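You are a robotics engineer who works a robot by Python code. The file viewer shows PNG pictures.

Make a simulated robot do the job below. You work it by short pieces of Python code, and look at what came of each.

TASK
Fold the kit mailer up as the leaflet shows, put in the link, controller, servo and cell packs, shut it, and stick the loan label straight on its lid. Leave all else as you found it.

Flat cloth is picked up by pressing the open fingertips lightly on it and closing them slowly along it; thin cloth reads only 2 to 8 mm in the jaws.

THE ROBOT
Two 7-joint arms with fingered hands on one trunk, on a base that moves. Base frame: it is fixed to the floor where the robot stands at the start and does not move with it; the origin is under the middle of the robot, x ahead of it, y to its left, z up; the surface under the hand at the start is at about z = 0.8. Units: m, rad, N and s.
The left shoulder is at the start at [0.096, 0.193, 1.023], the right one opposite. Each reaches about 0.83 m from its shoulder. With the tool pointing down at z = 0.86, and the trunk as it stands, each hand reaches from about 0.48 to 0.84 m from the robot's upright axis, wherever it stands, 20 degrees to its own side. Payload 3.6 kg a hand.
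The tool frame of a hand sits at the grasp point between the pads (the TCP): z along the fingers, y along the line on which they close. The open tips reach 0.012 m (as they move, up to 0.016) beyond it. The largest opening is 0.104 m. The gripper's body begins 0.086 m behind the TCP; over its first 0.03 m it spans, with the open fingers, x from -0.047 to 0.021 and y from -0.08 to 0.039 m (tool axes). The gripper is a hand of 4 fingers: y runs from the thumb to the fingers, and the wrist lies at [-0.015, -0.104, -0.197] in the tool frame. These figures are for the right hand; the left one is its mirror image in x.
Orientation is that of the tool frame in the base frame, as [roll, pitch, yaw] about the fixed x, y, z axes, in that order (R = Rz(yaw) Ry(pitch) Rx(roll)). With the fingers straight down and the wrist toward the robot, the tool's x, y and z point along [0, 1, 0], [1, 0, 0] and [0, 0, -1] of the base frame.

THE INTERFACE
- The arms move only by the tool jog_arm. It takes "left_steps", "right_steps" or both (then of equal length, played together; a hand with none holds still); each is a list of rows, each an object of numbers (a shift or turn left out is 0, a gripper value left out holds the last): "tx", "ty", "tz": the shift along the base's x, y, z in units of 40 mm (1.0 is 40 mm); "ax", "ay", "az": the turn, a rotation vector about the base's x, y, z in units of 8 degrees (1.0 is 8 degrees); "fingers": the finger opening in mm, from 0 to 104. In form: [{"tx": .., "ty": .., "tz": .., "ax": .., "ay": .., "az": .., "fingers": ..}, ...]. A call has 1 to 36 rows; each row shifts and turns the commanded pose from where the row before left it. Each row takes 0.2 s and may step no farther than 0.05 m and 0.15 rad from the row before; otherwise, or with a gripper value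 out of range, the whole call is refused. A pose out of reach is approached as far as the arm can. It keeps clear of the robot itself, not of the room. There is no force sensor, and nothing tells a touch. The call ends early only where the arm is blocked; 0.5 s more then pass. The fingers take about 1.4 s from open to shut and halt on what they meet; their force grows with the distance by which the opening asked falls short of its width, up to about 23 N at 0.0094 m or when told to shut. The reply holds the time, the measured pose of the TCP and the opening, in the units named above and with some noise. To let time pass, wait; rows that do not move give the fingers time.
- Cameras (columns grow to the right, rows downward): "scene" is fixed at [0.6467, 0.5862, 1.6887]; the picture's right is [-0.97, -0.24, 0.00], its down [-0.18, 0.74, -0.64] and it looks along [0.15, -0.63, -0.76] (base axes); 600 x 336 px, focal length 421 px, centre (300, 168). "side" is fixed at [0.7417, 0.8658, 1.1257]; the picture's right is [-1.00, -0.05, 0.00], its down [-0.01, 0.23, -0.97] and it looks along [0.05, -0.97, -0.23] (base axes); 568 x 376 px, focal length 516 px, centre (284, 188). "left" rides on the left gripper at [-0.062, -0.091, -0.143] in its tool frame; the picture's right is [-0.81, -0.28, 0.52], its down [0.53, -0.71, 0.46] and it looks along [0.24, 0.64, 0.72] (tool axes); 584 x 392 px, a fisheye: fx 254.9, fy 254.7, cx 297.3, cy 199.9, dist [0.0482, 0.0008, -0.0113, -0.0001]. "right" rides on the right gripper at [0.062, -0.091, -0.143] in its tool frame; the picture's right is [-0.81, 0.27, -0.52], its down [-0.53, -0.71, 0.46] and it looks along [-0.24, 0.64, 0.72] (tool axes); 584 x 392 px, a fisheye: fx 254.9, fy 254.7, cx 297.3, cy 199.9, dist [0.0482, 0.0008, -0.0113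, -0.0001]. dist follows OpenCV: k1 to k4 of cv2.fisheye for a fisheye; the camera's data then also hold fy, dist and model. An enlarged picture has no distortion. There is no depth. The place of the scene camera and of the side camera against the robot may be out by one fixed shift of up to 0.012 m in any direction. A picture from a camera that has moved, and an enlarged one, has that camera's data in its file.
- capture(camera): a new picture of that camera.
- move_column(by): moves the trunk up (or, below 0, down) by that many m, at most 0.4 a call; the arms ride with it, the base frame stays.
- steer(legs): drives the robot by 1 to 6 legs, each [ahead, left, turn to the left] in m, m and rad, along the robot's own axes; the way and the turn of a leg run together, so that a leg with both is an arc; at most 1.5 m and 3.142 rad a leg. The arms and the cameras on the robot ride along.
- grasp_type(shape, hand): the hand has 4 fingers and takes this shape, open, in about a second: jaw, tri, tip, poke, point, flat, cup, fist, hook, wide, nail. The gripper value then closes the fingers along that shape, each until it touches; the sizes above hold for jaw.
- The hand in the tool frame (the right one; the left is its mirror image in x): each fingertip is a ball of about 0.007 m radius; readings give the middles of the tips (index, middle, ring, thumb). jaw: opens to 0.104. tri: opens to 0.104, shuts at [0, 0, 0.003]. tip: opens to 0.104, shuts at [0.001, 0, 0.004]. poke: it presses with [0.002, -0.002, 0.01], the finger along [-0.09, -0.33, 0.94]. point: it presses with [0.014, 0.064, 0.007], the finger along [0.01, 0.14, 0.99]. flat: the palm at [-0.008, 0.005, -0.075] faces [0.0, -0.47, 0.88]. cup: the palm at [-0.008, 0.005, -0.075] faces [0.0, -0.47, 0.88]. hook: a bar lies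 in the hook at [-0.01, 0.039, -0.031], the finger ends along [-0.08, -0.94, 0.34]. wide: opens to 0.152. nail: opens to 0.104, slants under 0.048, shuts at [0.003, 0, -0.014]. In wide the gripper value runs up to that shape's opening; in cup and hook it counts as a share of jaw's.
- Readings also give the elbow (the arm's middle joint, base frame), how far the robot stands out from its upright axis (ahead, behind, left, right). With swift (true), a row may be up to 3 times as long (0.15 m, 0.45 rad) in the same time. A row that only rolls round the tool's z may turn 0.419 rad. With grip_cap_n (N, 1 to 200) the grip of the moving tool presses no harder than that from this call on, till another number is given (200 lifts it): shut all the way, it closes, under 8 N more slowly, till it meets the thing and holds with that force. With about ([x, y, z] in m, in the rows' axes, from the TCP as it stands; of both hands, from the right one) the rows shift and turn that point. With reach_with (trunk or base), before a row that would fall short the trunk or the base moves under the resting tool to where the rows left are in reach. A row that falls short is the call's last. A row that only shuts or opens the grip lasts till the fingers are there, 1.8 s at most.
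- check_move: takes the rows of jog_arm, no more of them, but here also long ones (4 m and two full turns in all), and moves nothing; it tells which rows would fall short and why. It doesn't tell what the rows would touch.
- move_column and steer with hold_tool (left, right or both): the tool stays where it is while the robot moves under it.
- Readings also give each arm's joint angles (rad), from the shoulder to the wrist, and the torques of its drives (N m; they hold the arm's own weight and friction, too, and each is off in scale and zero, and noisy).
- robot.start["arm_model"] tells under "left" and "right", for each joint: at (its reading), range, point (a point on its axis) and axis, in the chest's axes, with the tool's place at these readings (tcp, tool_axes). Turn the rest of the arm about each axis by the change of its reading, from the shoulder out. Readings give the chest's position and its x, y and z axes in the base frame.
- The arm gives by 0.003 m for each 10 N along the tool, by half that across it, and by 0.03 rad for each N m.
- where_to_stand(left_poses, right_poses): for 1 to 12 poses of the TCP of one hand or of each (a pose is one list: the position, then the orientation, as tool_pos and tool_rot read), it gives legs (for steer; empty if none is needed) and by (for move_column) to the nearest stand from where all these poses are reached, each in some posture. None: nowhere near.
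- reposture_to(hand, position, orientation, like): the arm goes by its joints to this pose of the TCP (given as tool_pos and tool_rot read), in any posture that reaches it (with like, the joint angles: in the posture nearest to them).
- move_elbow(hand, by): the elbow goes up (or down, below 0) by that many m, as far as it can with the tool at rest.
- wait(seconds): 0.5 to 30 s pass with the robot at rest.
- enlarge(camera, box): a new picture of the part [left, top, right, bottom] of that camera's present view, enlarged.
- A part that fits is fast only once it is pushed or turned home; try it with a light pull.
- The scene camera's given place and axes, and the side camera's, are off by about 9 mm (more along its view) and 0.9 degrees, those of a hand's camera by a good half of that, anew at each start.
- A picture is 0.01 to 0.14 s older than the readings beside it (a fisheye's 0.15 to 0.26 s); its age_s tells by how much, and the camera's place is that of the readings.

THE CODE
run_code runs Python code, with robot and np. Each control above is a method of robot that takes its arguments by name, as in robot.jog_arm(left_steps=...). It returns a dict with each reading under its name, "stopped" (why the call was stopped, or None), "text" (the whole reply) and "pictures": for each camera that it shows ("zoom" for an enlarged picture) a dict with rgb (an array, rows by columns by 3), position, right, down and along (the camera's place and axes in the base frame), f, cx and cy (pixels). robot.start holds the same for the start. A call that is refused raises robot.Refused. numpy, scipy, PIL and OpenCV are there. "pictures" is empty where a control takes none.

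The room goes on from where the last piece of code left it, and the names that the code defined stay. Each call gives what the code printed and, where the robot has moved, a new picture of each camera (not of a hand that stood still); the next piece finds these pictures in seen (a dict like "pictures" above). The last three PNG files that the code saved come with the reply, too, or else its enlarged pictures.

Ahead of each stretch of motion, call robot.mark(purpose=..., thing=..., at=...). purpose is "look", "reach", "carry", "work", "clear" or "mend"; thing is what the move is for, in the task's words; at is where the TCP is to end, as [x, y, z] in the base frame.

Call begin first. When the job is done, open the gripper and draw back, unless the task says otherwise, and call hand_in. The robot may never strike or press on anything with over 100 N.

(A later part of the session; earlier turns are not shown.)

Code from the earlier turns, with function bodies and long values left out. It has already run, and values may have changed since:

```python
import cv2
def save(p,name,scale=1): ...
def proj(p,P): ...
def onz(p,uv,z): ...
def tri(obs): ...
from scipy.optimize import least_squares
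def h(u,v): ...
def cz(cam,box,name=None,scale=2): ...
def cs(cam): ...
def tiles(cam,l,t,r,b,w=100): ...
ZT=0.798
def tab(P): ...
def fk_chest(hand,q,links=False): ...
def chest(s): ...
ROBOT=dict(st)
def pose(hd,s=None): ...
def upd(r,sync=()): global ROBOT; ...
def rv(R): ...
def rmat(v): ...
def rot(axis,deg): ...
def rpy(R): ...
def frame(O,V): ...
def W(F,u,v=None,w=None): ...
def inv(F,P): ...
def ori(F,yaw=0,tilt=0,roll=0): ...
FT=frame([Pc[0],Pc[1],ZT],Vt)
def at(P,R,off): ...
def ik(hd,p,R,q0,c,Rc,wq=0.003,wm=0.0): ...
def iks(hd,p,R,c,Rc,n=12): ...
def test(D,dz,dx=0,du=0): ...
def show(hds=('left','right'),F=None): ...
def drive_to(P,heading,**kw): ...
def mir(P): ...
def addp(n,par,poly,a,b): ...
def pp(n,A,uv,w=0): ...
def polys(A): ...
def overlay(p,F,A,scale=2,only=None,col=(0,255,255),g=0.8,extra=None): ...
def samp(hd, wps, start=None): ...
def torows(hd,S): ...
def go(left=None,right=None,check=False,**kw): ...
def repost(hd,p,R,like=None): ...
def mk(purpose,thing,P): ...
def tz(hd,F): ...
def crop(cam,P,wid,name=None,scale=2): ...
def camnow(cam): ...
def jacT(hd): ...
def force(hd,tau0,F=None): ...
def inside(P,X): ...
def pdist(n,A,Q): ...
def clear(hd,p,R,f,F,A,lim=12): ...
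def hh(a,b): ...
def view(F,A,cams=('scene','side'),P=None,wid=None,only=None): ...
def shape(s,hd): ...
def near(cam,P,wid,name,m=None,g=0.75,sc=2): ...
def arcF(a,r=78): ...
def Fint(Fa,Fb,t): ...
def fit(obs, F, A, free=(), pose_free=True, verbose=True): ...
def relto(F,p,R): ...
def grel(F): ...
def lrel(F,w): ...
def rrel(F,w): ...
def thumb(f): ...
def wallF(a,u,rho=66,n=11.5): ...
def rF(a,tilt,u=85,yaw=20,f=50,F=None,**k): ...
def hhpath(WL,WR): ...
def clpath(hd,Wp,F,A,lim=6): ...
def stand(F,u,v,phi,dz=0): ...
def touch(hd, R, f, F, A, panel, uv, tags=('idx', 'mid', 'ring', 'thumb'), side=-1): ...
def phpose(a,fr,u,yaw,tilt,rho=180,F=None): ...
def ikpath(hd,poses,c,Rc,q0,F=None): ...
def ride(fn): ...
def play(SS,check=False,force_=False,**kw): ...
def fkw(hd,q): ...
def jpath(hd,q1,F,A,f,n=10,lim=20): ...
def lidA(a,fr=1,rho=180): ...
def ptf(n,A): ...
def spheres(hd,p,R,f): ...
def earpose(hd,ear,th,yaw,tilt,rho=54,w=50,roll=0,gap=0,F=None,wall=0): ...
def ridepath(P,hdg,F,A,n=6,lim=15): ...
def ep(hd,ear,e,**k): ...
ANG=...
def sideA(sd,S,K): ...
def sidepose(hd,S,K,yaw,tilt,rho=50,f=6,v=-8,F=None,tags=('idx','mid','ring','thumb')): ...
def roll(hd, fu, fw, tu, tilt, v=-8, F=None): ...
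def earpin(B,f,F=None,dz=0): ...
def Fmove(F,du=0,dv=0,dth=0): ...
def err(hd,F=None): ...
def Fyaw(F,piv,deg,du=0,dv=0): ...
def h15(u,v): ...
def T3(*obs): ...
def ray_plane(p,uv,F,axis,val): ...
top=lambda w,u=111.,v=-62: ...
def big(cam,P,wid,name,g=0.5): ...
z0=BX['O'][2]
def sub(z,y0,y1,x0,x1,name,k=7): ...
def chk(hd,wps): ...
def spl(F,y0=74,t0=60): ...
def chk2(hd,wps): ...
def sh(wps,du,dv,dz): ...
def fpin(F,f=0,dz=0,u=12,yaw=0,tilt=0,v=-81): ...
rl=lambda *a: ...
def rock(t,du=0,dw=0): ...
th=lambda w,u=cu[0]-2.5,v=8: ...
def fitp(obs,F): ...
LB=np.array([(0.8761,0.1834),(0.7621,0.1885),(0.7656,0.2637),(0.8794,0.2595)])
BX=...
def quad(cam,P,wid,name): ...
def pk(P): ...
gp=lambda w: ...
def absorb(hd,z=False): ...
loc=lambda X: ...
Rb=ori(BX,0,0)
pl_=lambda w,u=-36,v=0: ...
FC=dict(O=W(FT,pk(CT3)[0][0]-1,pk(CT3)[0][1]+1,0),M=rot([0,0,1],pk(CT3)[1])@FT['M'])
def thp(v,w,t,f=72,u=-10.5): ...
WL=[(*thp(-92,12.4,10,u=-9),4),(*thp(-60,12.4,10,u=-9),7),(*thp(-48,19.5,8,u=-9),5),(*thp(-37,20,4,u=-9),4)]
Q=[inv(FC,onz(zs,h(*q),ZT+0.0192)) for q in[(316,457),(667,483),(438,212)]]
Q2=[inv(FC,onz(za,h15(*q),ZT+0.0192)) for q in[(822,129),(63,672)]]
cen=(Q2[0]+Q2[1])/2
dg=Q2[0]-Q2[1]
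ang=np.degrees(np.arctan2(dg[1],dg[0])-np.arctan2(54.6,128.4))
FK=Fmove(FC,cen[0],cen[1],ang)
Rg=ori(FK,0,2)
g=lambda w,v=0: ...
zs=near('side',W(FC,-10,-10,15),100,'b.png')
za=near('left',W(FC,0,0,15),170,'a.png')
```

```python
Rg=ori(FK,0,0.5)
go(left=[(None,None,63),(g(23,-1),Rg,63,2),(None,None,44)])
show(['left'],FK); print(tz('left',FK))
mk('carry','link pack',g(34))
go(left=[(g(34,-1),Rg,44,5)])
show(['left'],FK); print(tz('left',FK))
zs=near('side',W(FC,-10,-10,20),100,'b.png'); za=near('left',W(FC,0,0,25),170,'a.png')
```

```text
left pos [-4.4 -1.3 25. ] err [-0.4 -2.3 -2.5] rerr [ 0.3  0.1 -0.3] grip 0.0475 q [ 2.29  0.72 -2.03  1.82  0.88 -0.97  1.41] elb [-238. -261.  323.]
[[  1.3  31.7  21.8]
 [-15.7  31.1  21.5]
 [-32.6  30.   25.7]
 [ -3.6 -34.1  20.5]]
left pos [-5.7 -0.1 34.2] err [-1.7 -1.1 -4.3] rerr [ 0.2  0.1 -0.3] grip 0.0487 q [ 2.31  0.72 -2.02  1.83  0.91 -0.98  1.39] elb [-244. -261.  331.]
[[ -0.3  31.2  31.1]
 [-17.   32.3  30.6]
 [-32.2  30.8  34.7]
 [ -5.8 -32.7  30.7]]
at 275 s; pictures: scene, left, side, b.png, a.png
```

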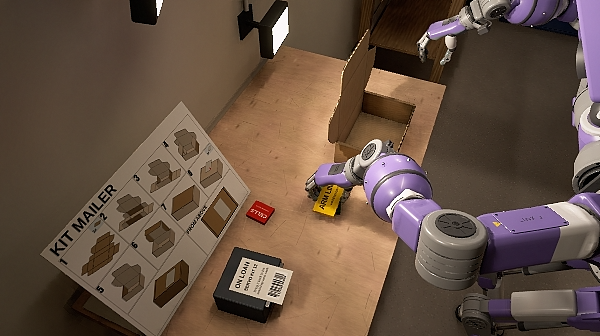

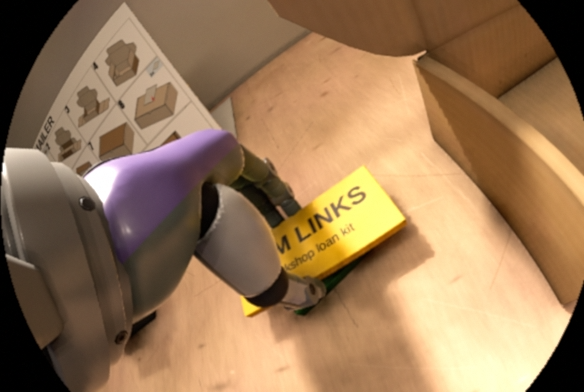

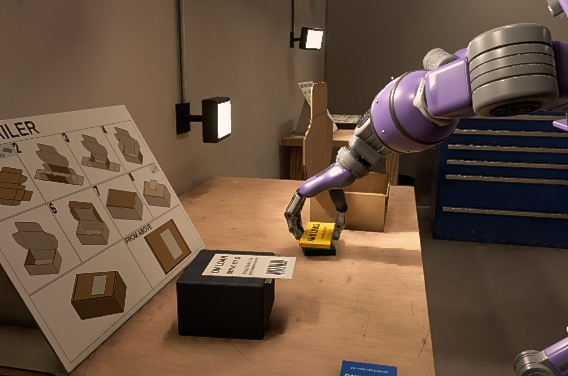

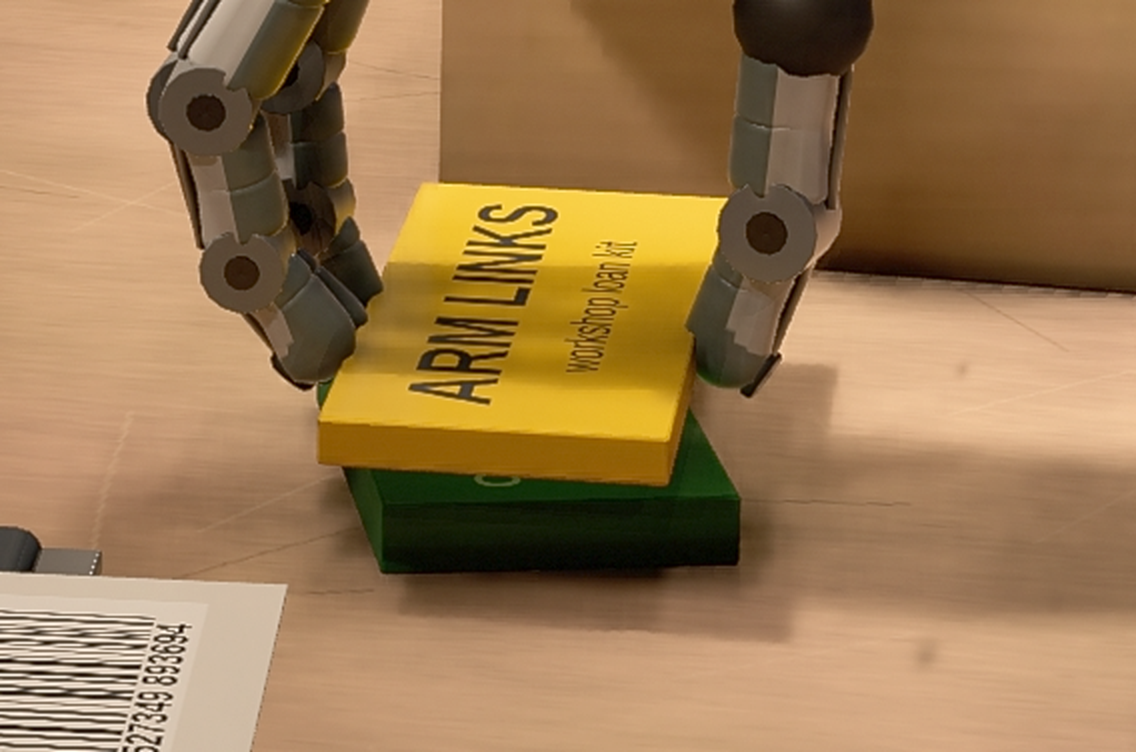

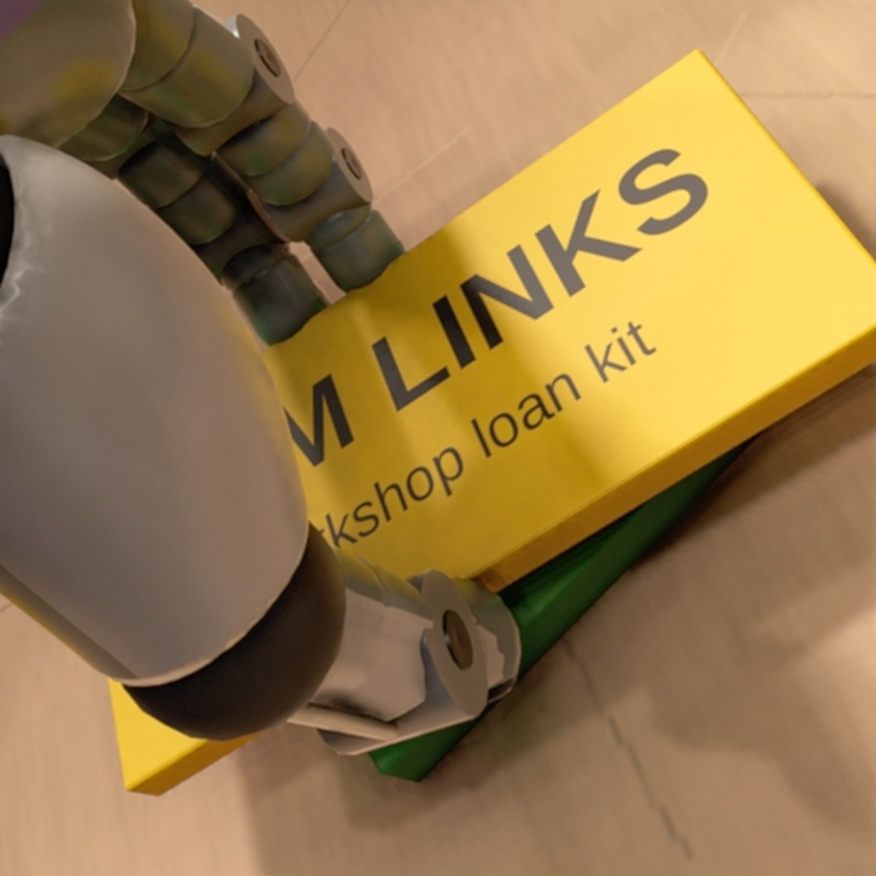

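```python
p,R=pose('left'); loc=lambda X:((X-p)@R*1000).round(1)
for a,b in[((127,788),(668,441)),((698,49),(422,183))]:
    X,r=tri([(za,h15(*a)),(zs,h(*b))]); print(inv(FK,X).round(1),loc(X),r)
ref=robot.enlarge(camera='left',box=[230,140,430,340])['pictures']['zoom']['rgb']
mk('carry','link pack',pl_(17,-36,2))
go(left=[(W(FT,-590,160,70),ori(FT,0,0.5),44,18)])
now=robot.enlarge(camera='left',box=[230,140,430,340])['pictures']['zoom']['rgb']
def yel(a):
    a=a.astype(float); m=(a[...,0]>120)&(a[...,1]>0.62*a[...,0])&(a[...,2]<0.5*a[...,1]); ys,xs=np.nonzero(m); return m.sum(),xs.mean().round(1),ys.mean().round(1)
print(yel(ref),yel(now)); show(['left'],FT); print(np.round(np.array(ROBOT['left_fingertips'])*1000,1).tolist())
save(np.hstack([ref,now]),'a.png')
```

```text
[-62.7 -30.1  31.9] [ 56.9 -30.3   2. ] [0.001, 0.001]
[64.3 29.4 31.9] [-69.9  29.8   2.5] [0.0007, 0.0007]
(np.int64(47065), np.float64(289.7), np.float64(235.9)) (np.int64(45236), np.float64(290.7), np.float64(237.9))
left pos [-591.6  157.8   65.6] err [-1.6 -2.2 -4.4] rerr [ 0.3  0.1 -0.2] grip 0.0487 q [ 2.37  0.77 -2.    1.99  0.92 -1.08  1.45] elb [-848.  -84.  347.]
[[-5.2, 31.3, 3.5], [11.5, 32.3, 4.0], [26.7, 30.8, -0.1], [0.0, -32.6, 3.1]]
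at 276 s; pictures: scene, left, side, a.png
```

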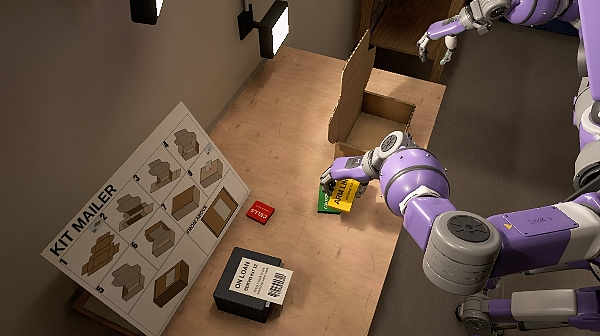

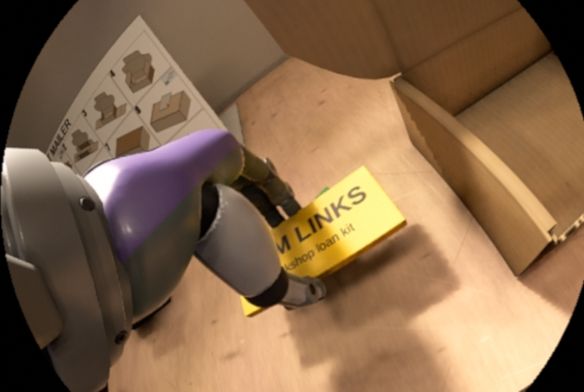

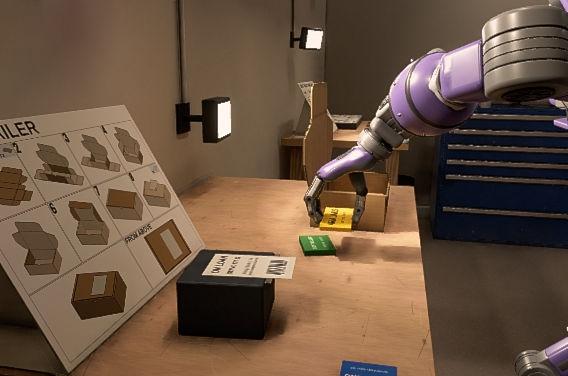

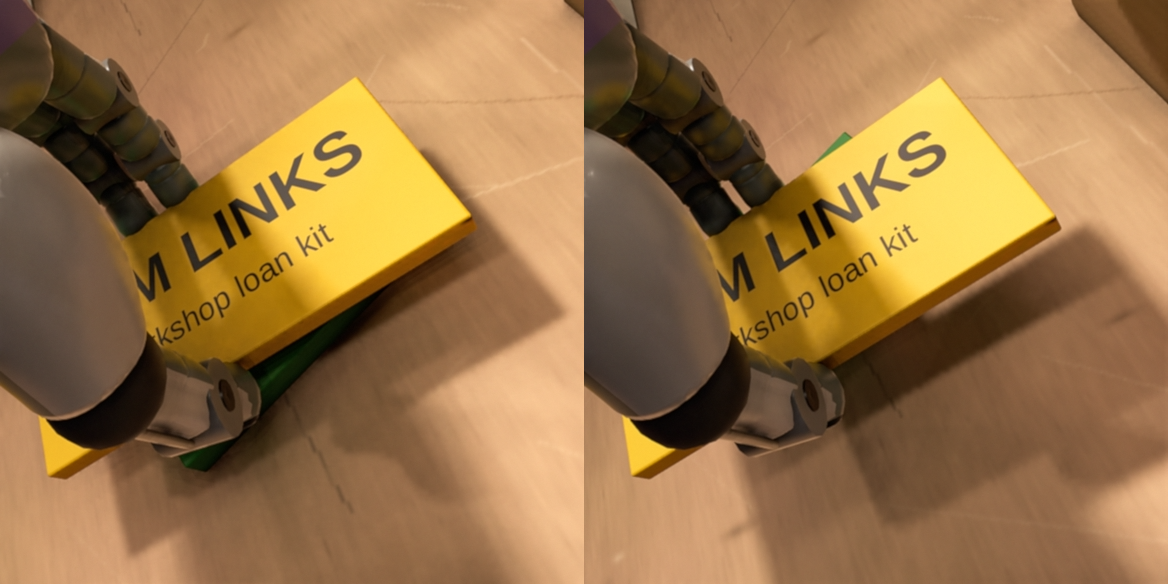

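```python
Rb=ori(BX,0,0.5)
WL=[(W(FT,-560,150,112),Rb,44,22),(pl_(116,-42,2),Rb,44,35),(pl_(90,-39,3),Rb,44,16),(pl_(30,-39,3),Rb,44,20),(pl_(15.5,-39,3),Rb,44,6)]
go(left=WL)
show(['left'],BX); print(tz('left',BX))
z=near('scene',W(BX,-20,0,30),130,'a.png'); za=near('left',W(BX,-10,0,5),220,'b.png')
```

```text
left pos [-39.4   2.1  14.5] err [-0.4 -0.9 -1. ] rerr [0.2 0.  0. ] grip 0.0486 q [ 2.24  0.14 -1.98  1.66  0.93 -1.19  1.74] elb [-319. -163.  321.]
[[-34.2  33.5  11.4]
 [-50.9  34.5  10.9]
 [-66.1  32.9  15. ]
 [-39.4 -30.4  11. ]]
at 279 s; pictures: scene, left, side, a.png, b.png
```

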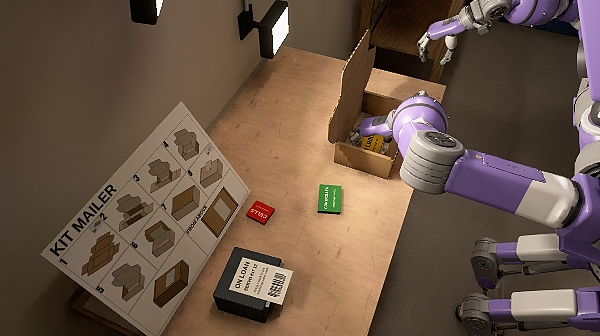

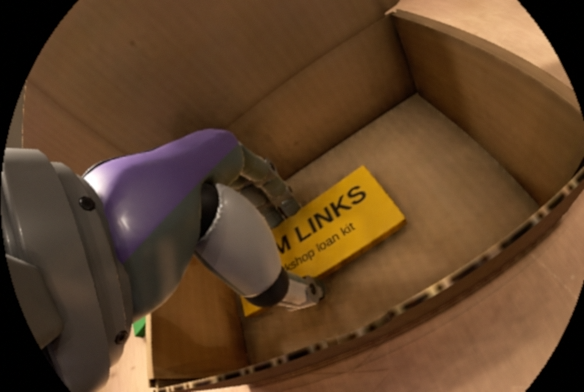

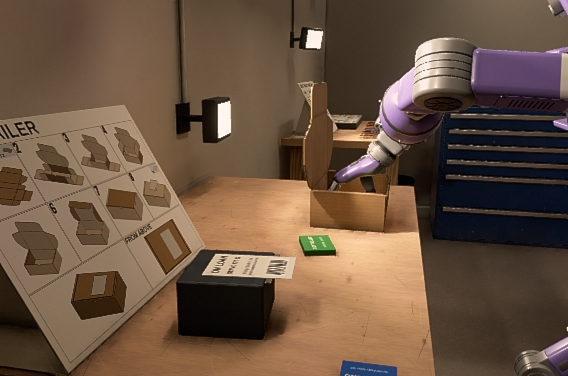

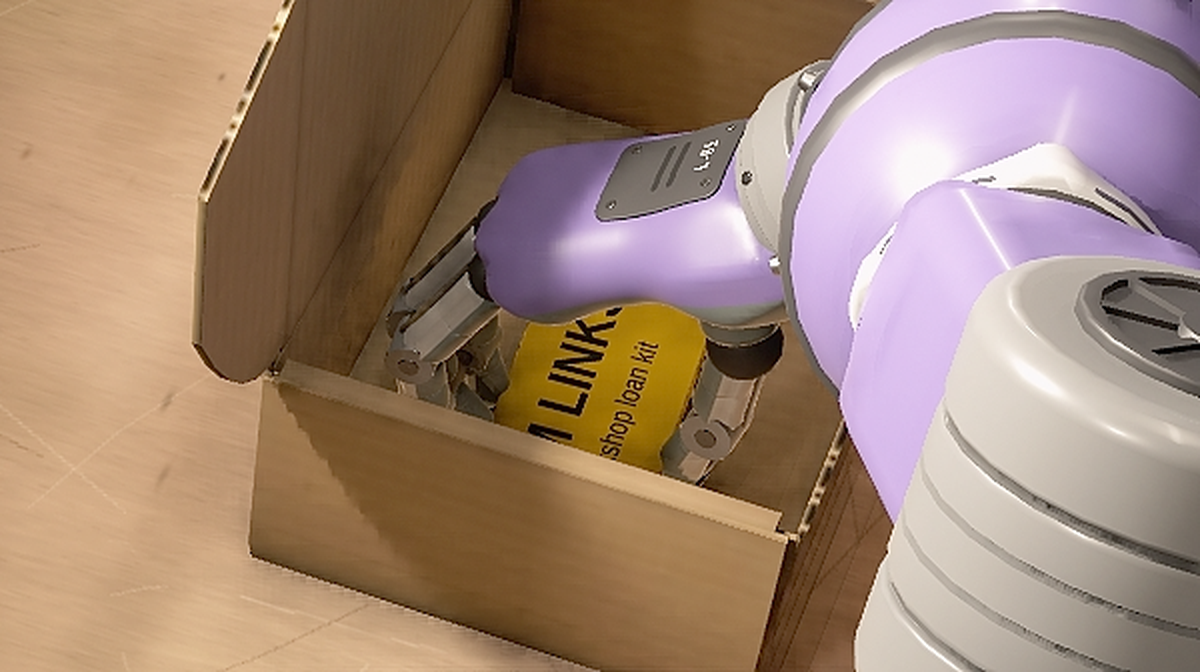

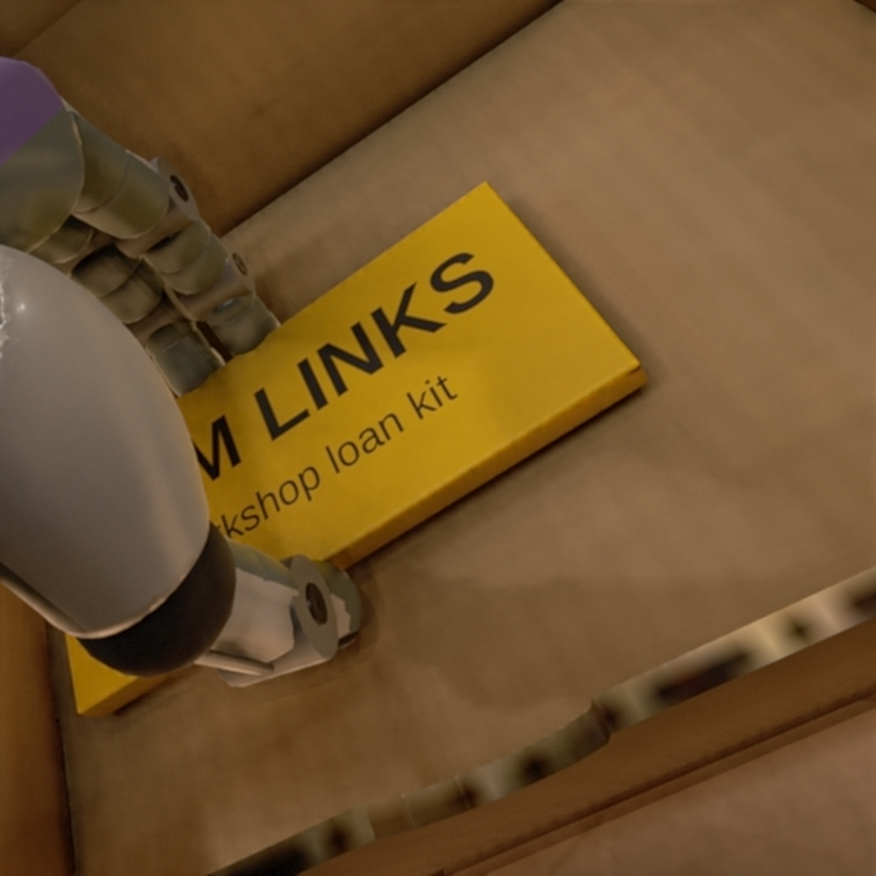

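```python
zs=crop('side',W(FC,0,0,12),70); z=crop('scene',W(FC,0,0,12),60)
def maskquad(z,test):
    a=z['rgb'].astype(float); m=test(a[...,0],a[...,1],a[...,2]).astype(np.uint8); m=cv2.morphologyEx(m,cv2.MORPH_CLOSE,np.ones((9,9),np.uint8))
    c=max(cv2.findContours(m,cv2.RETR_EXTERNAL,cv2.CHAIN_APPROX_NONE)[0],key=cv2.contourArea); return cv2.convexHull(c)[:,0].astype(float)
def fitpack(zs_,test,F,dims):
    H=[maskquad(z,test) for z in zs_]; L,Wd,T=dims
    C=np.array([[a*L/2,b*Wd/2,c*T] for a in(-1,1) for b in(-1,1) for c in(0,1)]); an=np.linspace(0,2*np.pi,24,endpoint=False); D=np.c_[np.cos(an),np.sin(an)]
    def f(x):
        G=Fmove(F,*x); return np.concatenate([((proj(z,W(G,C))@D.T).max(0)-(Hh@D.T).max(0))*np.linalg.norm(G['O']-z['position'])/z['f']*1000 for z,Hh in zip(zs_,H)])
    s=least_squares(f,np.zeros(3)); print('pack',s.x.round(1),'rms',np.sqrt((s.fun**2).mean()).round(2)); return Fmove(F,*s.x)
FC=fitpack([z,zs],lambda r,g,b:(g>1.15*r)&(g>1.15*b),FC,(83.2,57.2,11.6))
Rg=ori(FC,0,0.5); gp=lambda w: W(FC,1,1,w)
WL=[(None,None,62),(pl_(108,-39,0),Rb,64,32),(W(FT,-530,150,112),ori(FT,8,0.5),72,42),(gp(60),Rg,74,36),(gp(24),Rg,72,16),(gp(18),Rg,70,6)]
clpath('left',WL,BX,ANG,6)
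mk('clear','link pack',pl_(108,-39,0)); go(left=WL[:2])
mk('reach','controller pack',gp(14)); go(left=WL[2:])
show(['left'],FC); print(tz('left',FC))
z=near('scene',W(BX,-20,0,30),130,'a.png'); za=near('left',W(FC,0,0,10),170,'b.png')
```

```text
pack [ 1.3 -3.2 -0.1] rms 0.2
  left 0 idx-base:4 mid-base:4 thumb-base:4
left pos [-1.6 -1.8 14.5] err [-2.6 -2.8 -3.5] rerr [-0.1 -0.1 -0.4] grip 0.0695 q [ 2.29  0.6  -2.04  1.78  0.9  -1.18  1.73] elb [-275. -166.  323.]
[[  4.7  40.1  11.7]
 [-13.1  40.4  10.5]
 [-30.5  41.   15.3]
 [ -2.3 -44.5  11.4]]
at 284 s; pictures: scene, left, side, a.png, b.png
```

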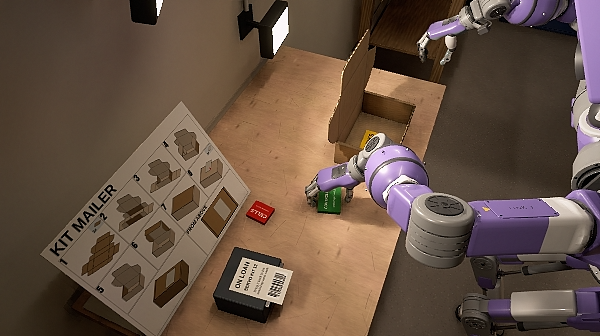

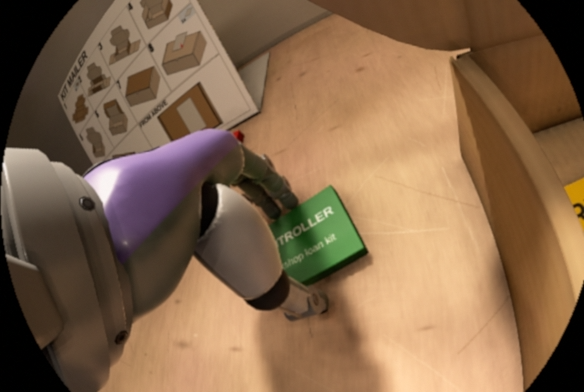

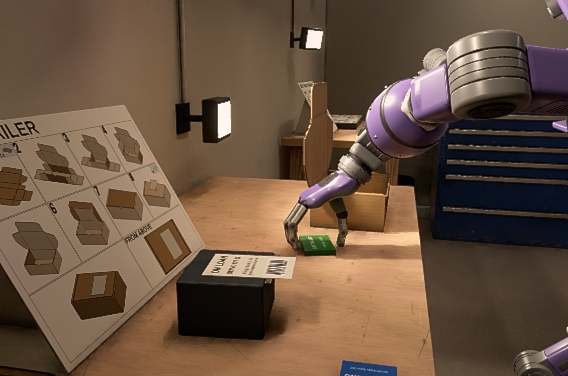

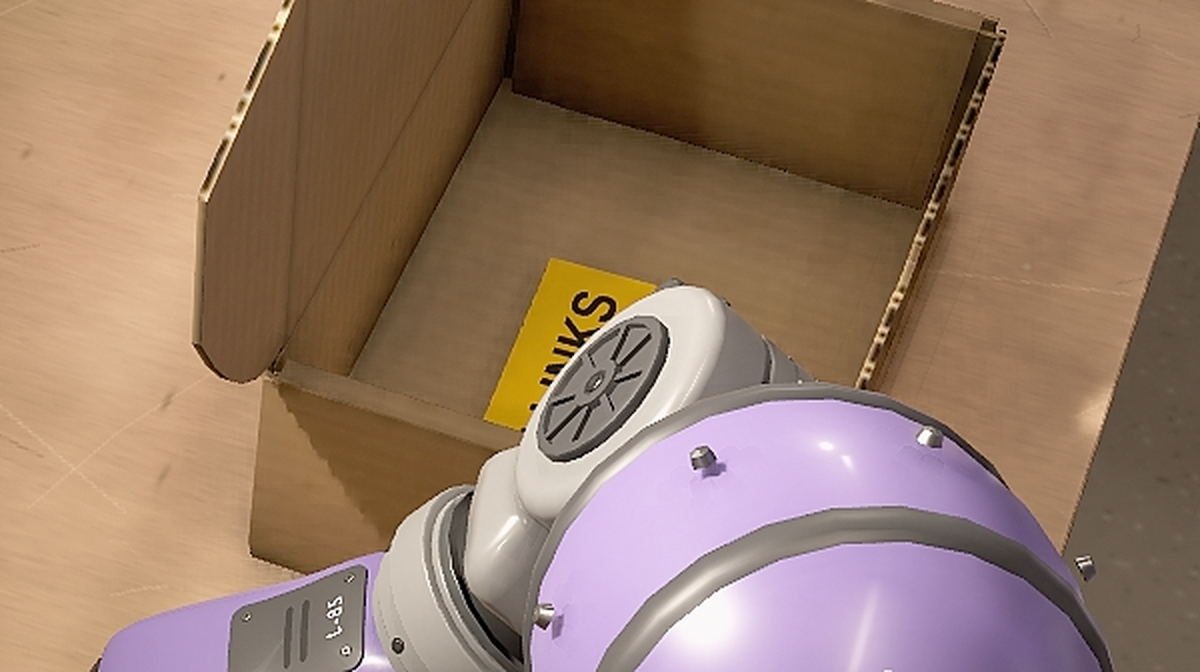

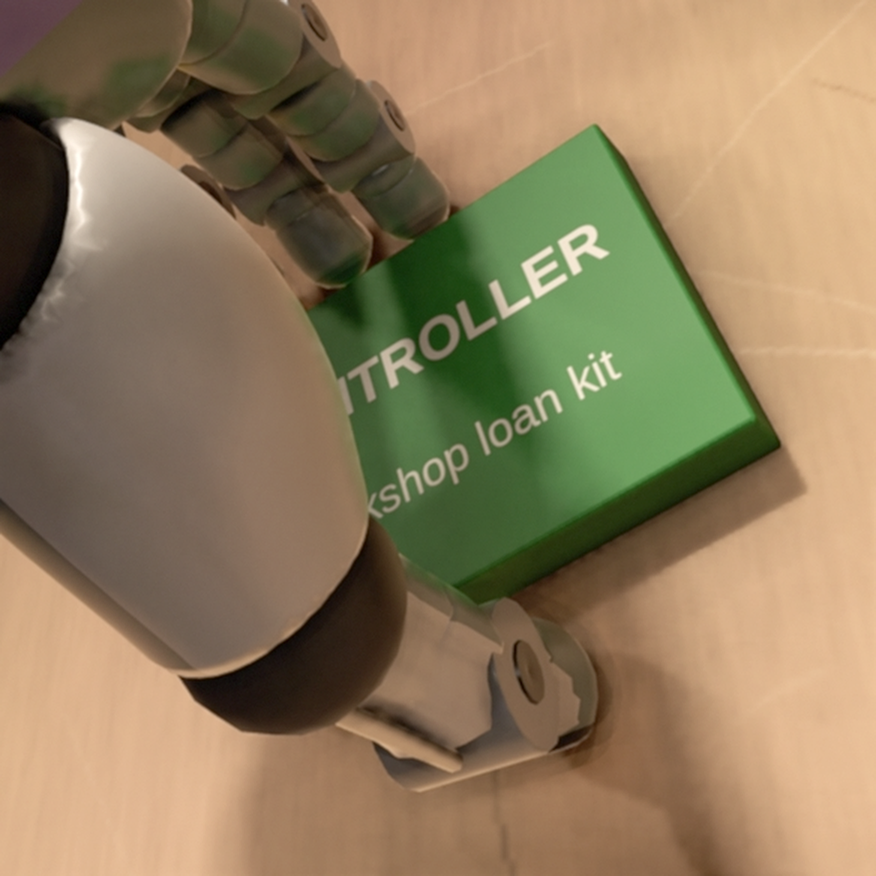

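```python
go(left=[(W(FC,2,3,15),Rg,66,4),(None,None,47)])
show(['left'],FC); print(tz('left',FC))
mk('carry','controller pack',pl_(24,-58,3))
go(left=[(W(FC,2,3,26),Rg,47,6),(W(FC,8,-8,62),ori(FC,-6,0.5),47,18)])
show(['left'],FC); print(np.round(np.array(ROBOT['left_fingertips'])*1000,1).tolist())
p,R=pose('left'); za=near('left',p,170,'a.png'); zs=near('side',p,80,'b.png')
```

```text
left pos [ 0.3  0.8 14.1] err [-1.7 -2.2 -0.9] rerr [-0.  -0.1 -0.4] grip 0.0551 q [ 2.28  0.6  -2.04  1.77  0.9  -1.17  1.73] elb [-277. -168.  326.]
[[  6.7  32.8  10.1]
 [-11.1  33.6  10.9]
 [-27.7  33.2  14.6]
 [  0.1 -36.9  10.8]]
left pos [ 5.5 -9.  58.6] err [-2.5 -1.  -3.4] rerr [ 0.2 -0.1 -0.1] grip 0.0509 q [ 2.37  0.65 -2.    1.85  0.96 -1.18  1.61] elb [-289. -170.  344.]
[[-6.2, 32.0, 4.3], [11.0, 32.3, 3.9], [26.8, 32.4, 0.2], [0.4, -36.2, 3.5]]
at 287 s; pictures: scene, left, side, a.png, b.png
```

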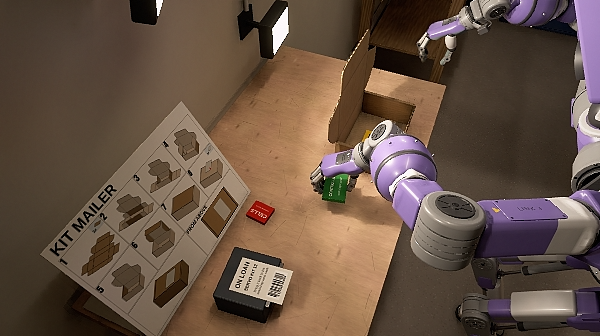

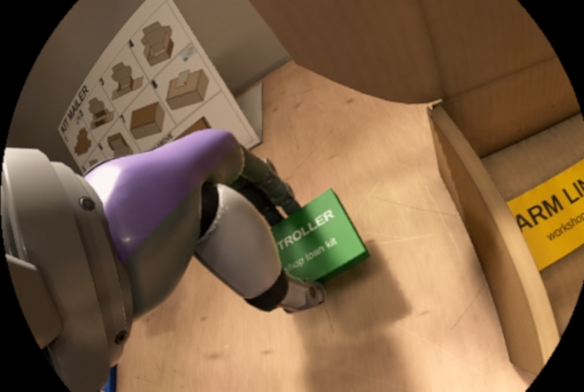

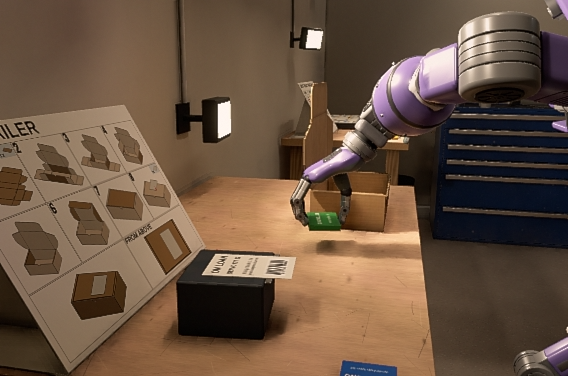

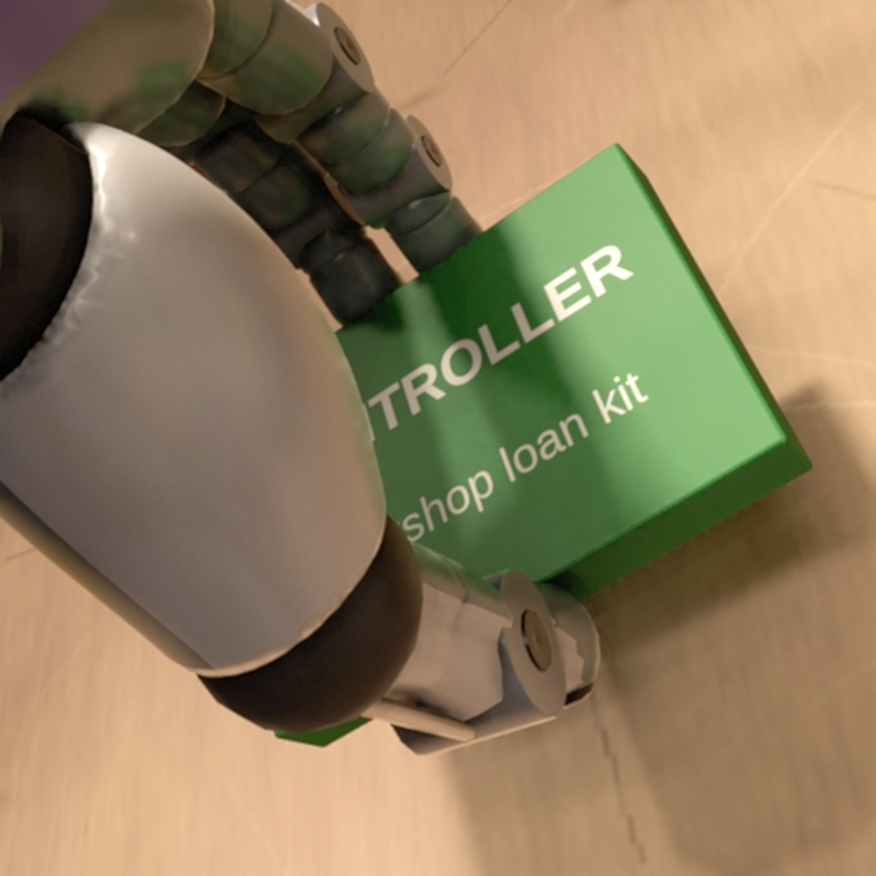

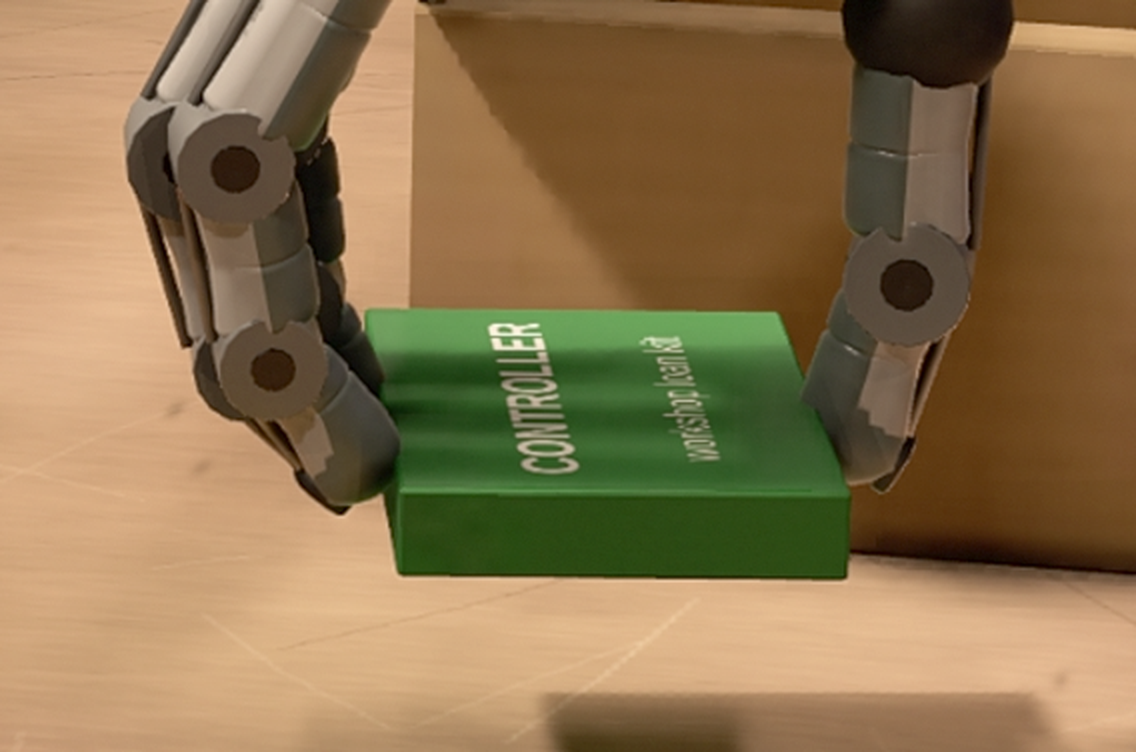

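```python
WL=[(W(FT,-560,158,112),ori(FT,4,0.5),47,24),(pl_(120,-58,2),Rb,47,35),(pl_(96,-55,4),Rb,47,16),(pl_(38,-55,4),Rb,47,20),(pl_(23.5,-55,4),Rb,47,6)]
clpath('left',WL,BX,ANG,5)
go(left=WL)
show(['left'],BX); print(tz('left',BX))
z=near('scene',W(BX,-20,0,30),130,'a.png'); za=near('left',W(BX,-20,0,15),220,'b.png')
```

```text
left pos [-55.8   2.5  22.3] err [-0.8 -1.5 -1.2] rerr [ 0.2 -0.  -0.3] grip 0.0511 q [ 2.27  0.2  -1.97  1.71  0.94 -1.19  1.72] elb [-335. -164.  326.]
[[-49.5  34.6  18.4]
 [-66.7  34.9  18.8]
 [-82.5  35.   22.5]
 [-56.4 -32.8  19.4]]
at 290 s; pictures: scene, left, side, a.png, b.png
```

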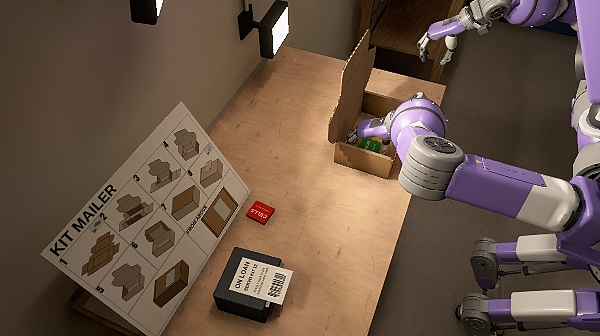

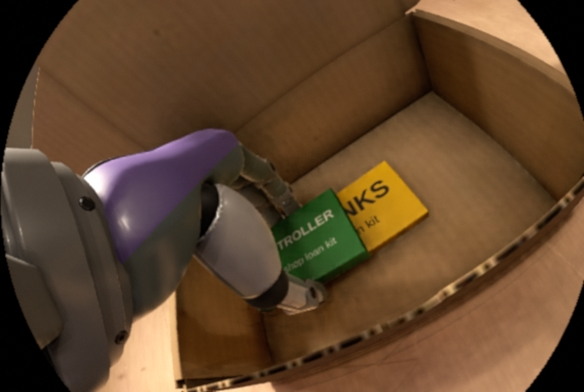

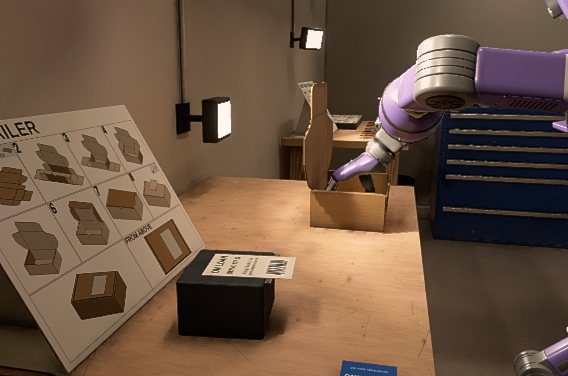

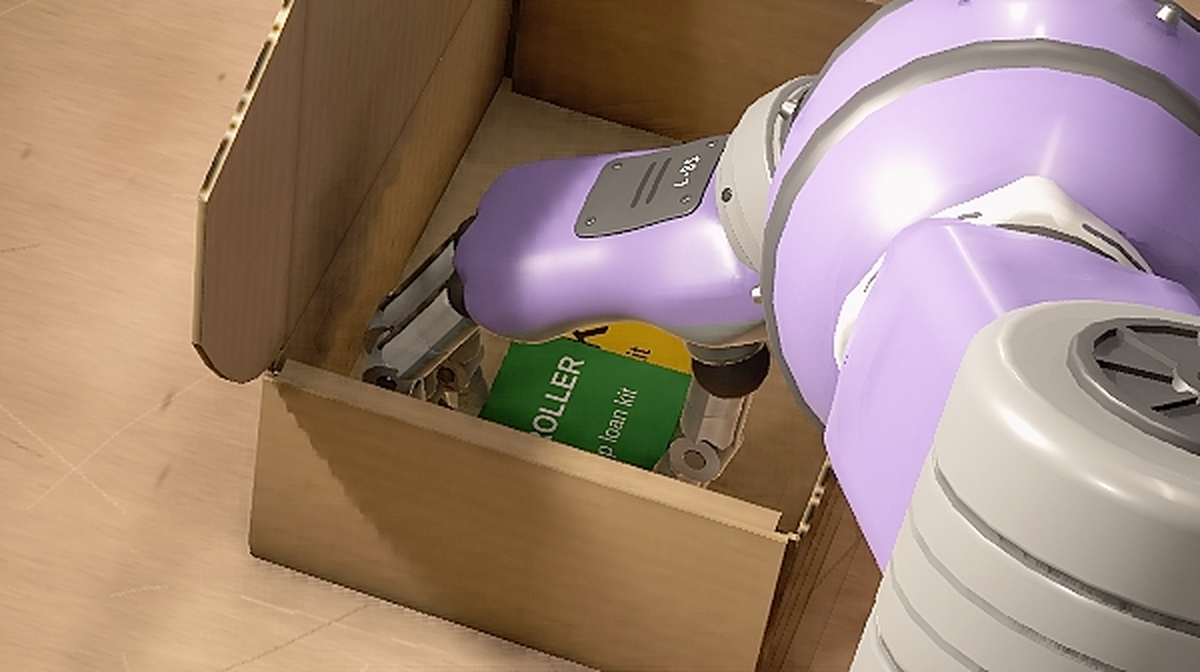

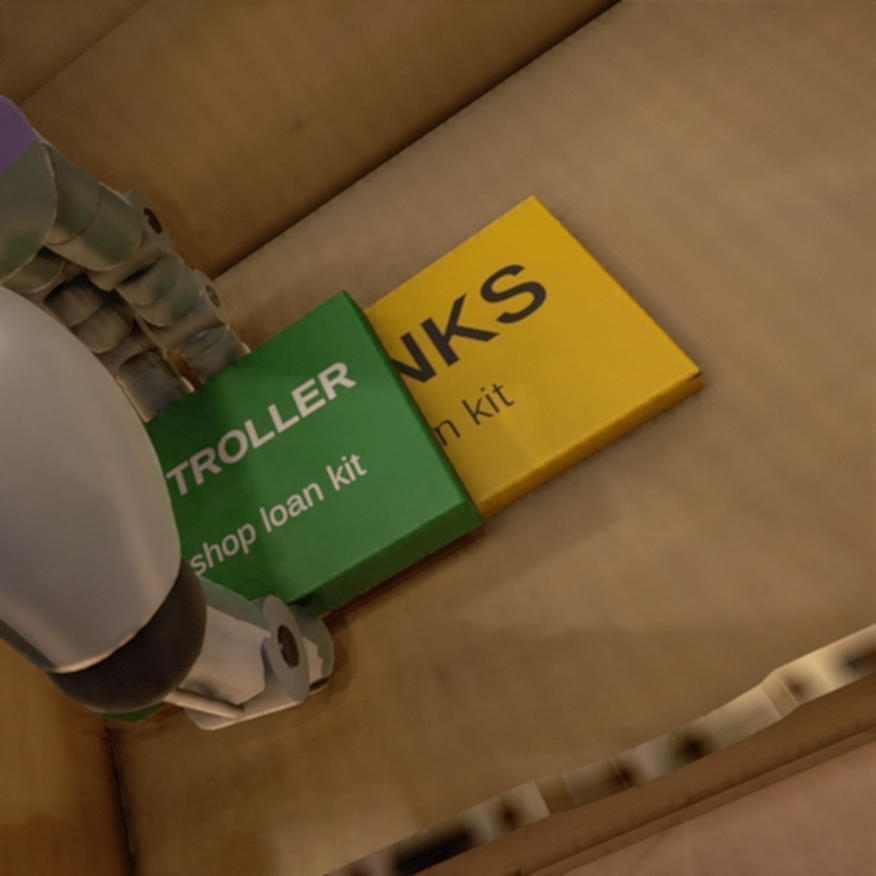

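```python
FS=dict(O=W(FT,-1012.5,75,0),M=FT['M'].copy()); Rg=ori(FS,0,0.5); gp=lambda w: W(FS,5,2,w)
WL=[(None,None,65),(pl_(112,-54,-2),Rb,66,32),(W(FT,-560,105,120),Rg,72,48),(W(FT,-900,75,100),Rg,78,48),(gp(55),Rg,78,36)]
print(chk2('left',WL+[(gp(14),Rg,70)]))
mk('clear','controller pack',WL[1][0]); go(left=WL[:2])
mk('reach','servo pack',gp(15)); go(left=WL[2:])
show(['left'],FS)
za=near('left',W(FS,0,0,10),130,'a.png'); z=near('scene',W(BX,-20,0,30),130,'b.png')
```

```text
22 every row is in reach
left pos [ 3.9  2.1 53.6] err [-1.1  0.1 -1.4] rerr [ 0.2 -0.  -0.2] grip 0.0778 q [ 2.41  1.63 -1.98  1.51  1.66 -0.78 -0.17] elb [  49. -384.  288.]
at 296 s; pictures: scene, left, side, a.png, b.png
```

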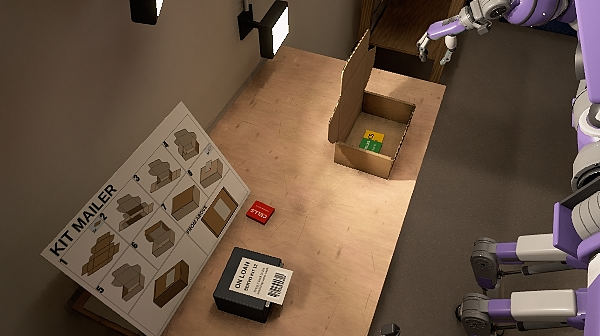

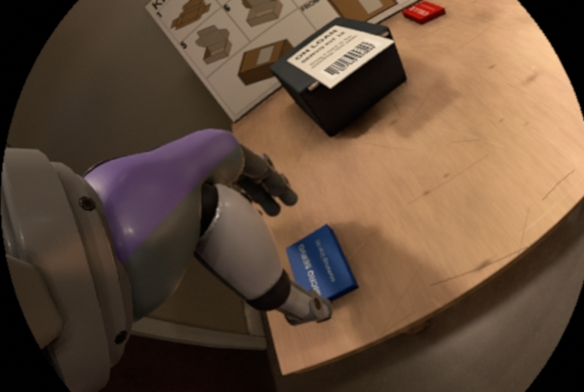

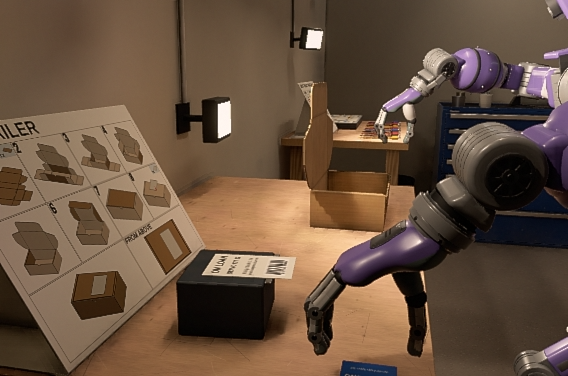

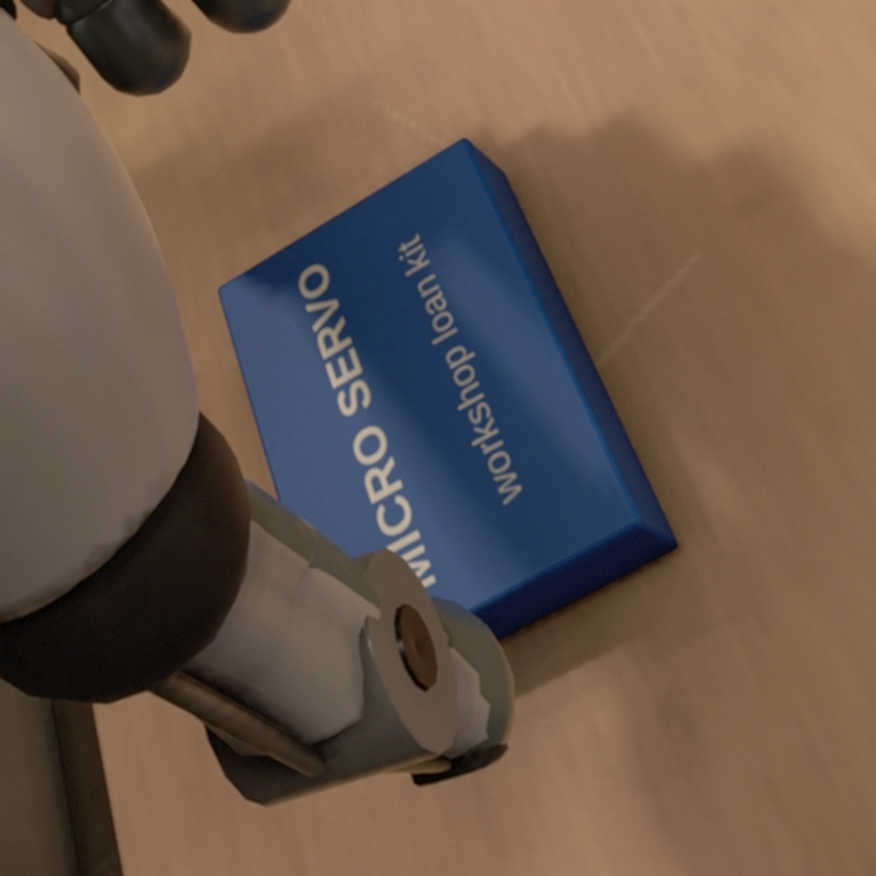

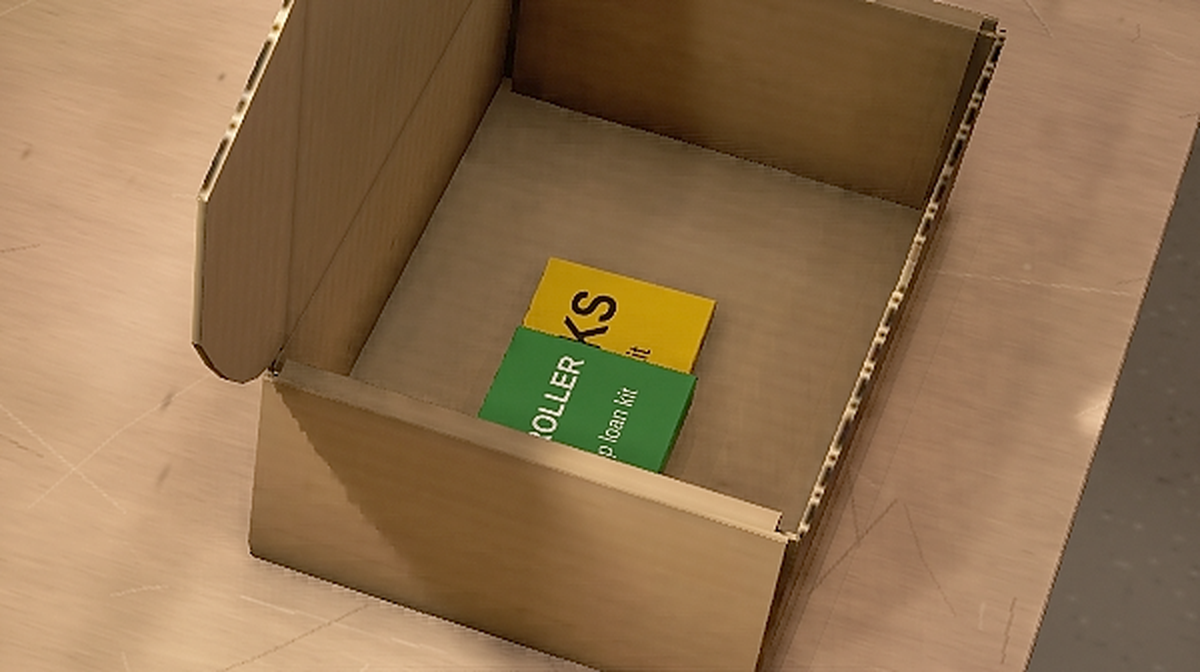

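```python
print([inv(FS,onz(za,h15(*q),ZT+0.014)).round(1).tolist() for q in[(465,138),(219,291),(640,522)]])
print([inv(BX,onz(z,h(*q),z0+w/1000)).round(1).tolist() for q,w in[((551,257),7.5),((717,299),7.5),((522,326),19),((696,376),19)]])
zdisp=near('left',np.r_[LB.mean(0),0.86],170,'b.png',g=0.55)
go(left=[(gp(24),Rg,76,16),(gp(14.5),Rg,74,5),(None,None,50)])
show(['left'],FS); print(tz('left',FS))
mk('carry','servo pack',pl_(16,76,2))
go(left=[(gp(26),Rg,50,6),(W(FS,40,6,62),Rg,50,22)])
show(['left'],FS); print(np.round(np.array(ROBOT['left_fingertips'])*1000,1).tolist())
p,R=pose('left'); za=near('left',p,150,'a.png'); zs=near('side',p,110,'c.png')
```

```text
[[21.2, 30.2, 14.0], [-23.1, 29.9, 14.0], [21.3, -28.9, 14.0]]
[[31.7, 32.7, 7.5], [35.4, -21.7, 7.5], [-12.9, 28.9, 19.0], [-11.3, -27.2, 19.0]]
left pos [ 2.9  0.9 14.4] err [-2.1 -1.1 -0.1] rerr [ 0.  -0.1 -0.2] grip 0.0583 q [ 2.33  1.6  -2.03  1.48  1.71 -0.65 -0.2 ] elb [  48. -377.  289.]
[[  9.5  36.8  11.1]
 [ -8.2  37.2  11.3]
 [-24.5  36.7  14.5]
 [  2.5 -35.2  11.3]]
left pos [38.8  4.7 59.2] err [-1.2 -1.3 -2.8] rerr [ 0.2  0.1 -0.2] grip 0.0541 q [ 2.37  1.65 -1.91  1.65  1.53 -0.8   0.01] elb [  48. -391.  289.]
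[[-5.9, 33.6, 3.5], [10.7, 35.2, 4.5], [28.7, 34.6, 0.3], [0.0, -34.2, 3.9]]
at 299 s; pictures: scene, left, side, b.png, a.png, c.png
```

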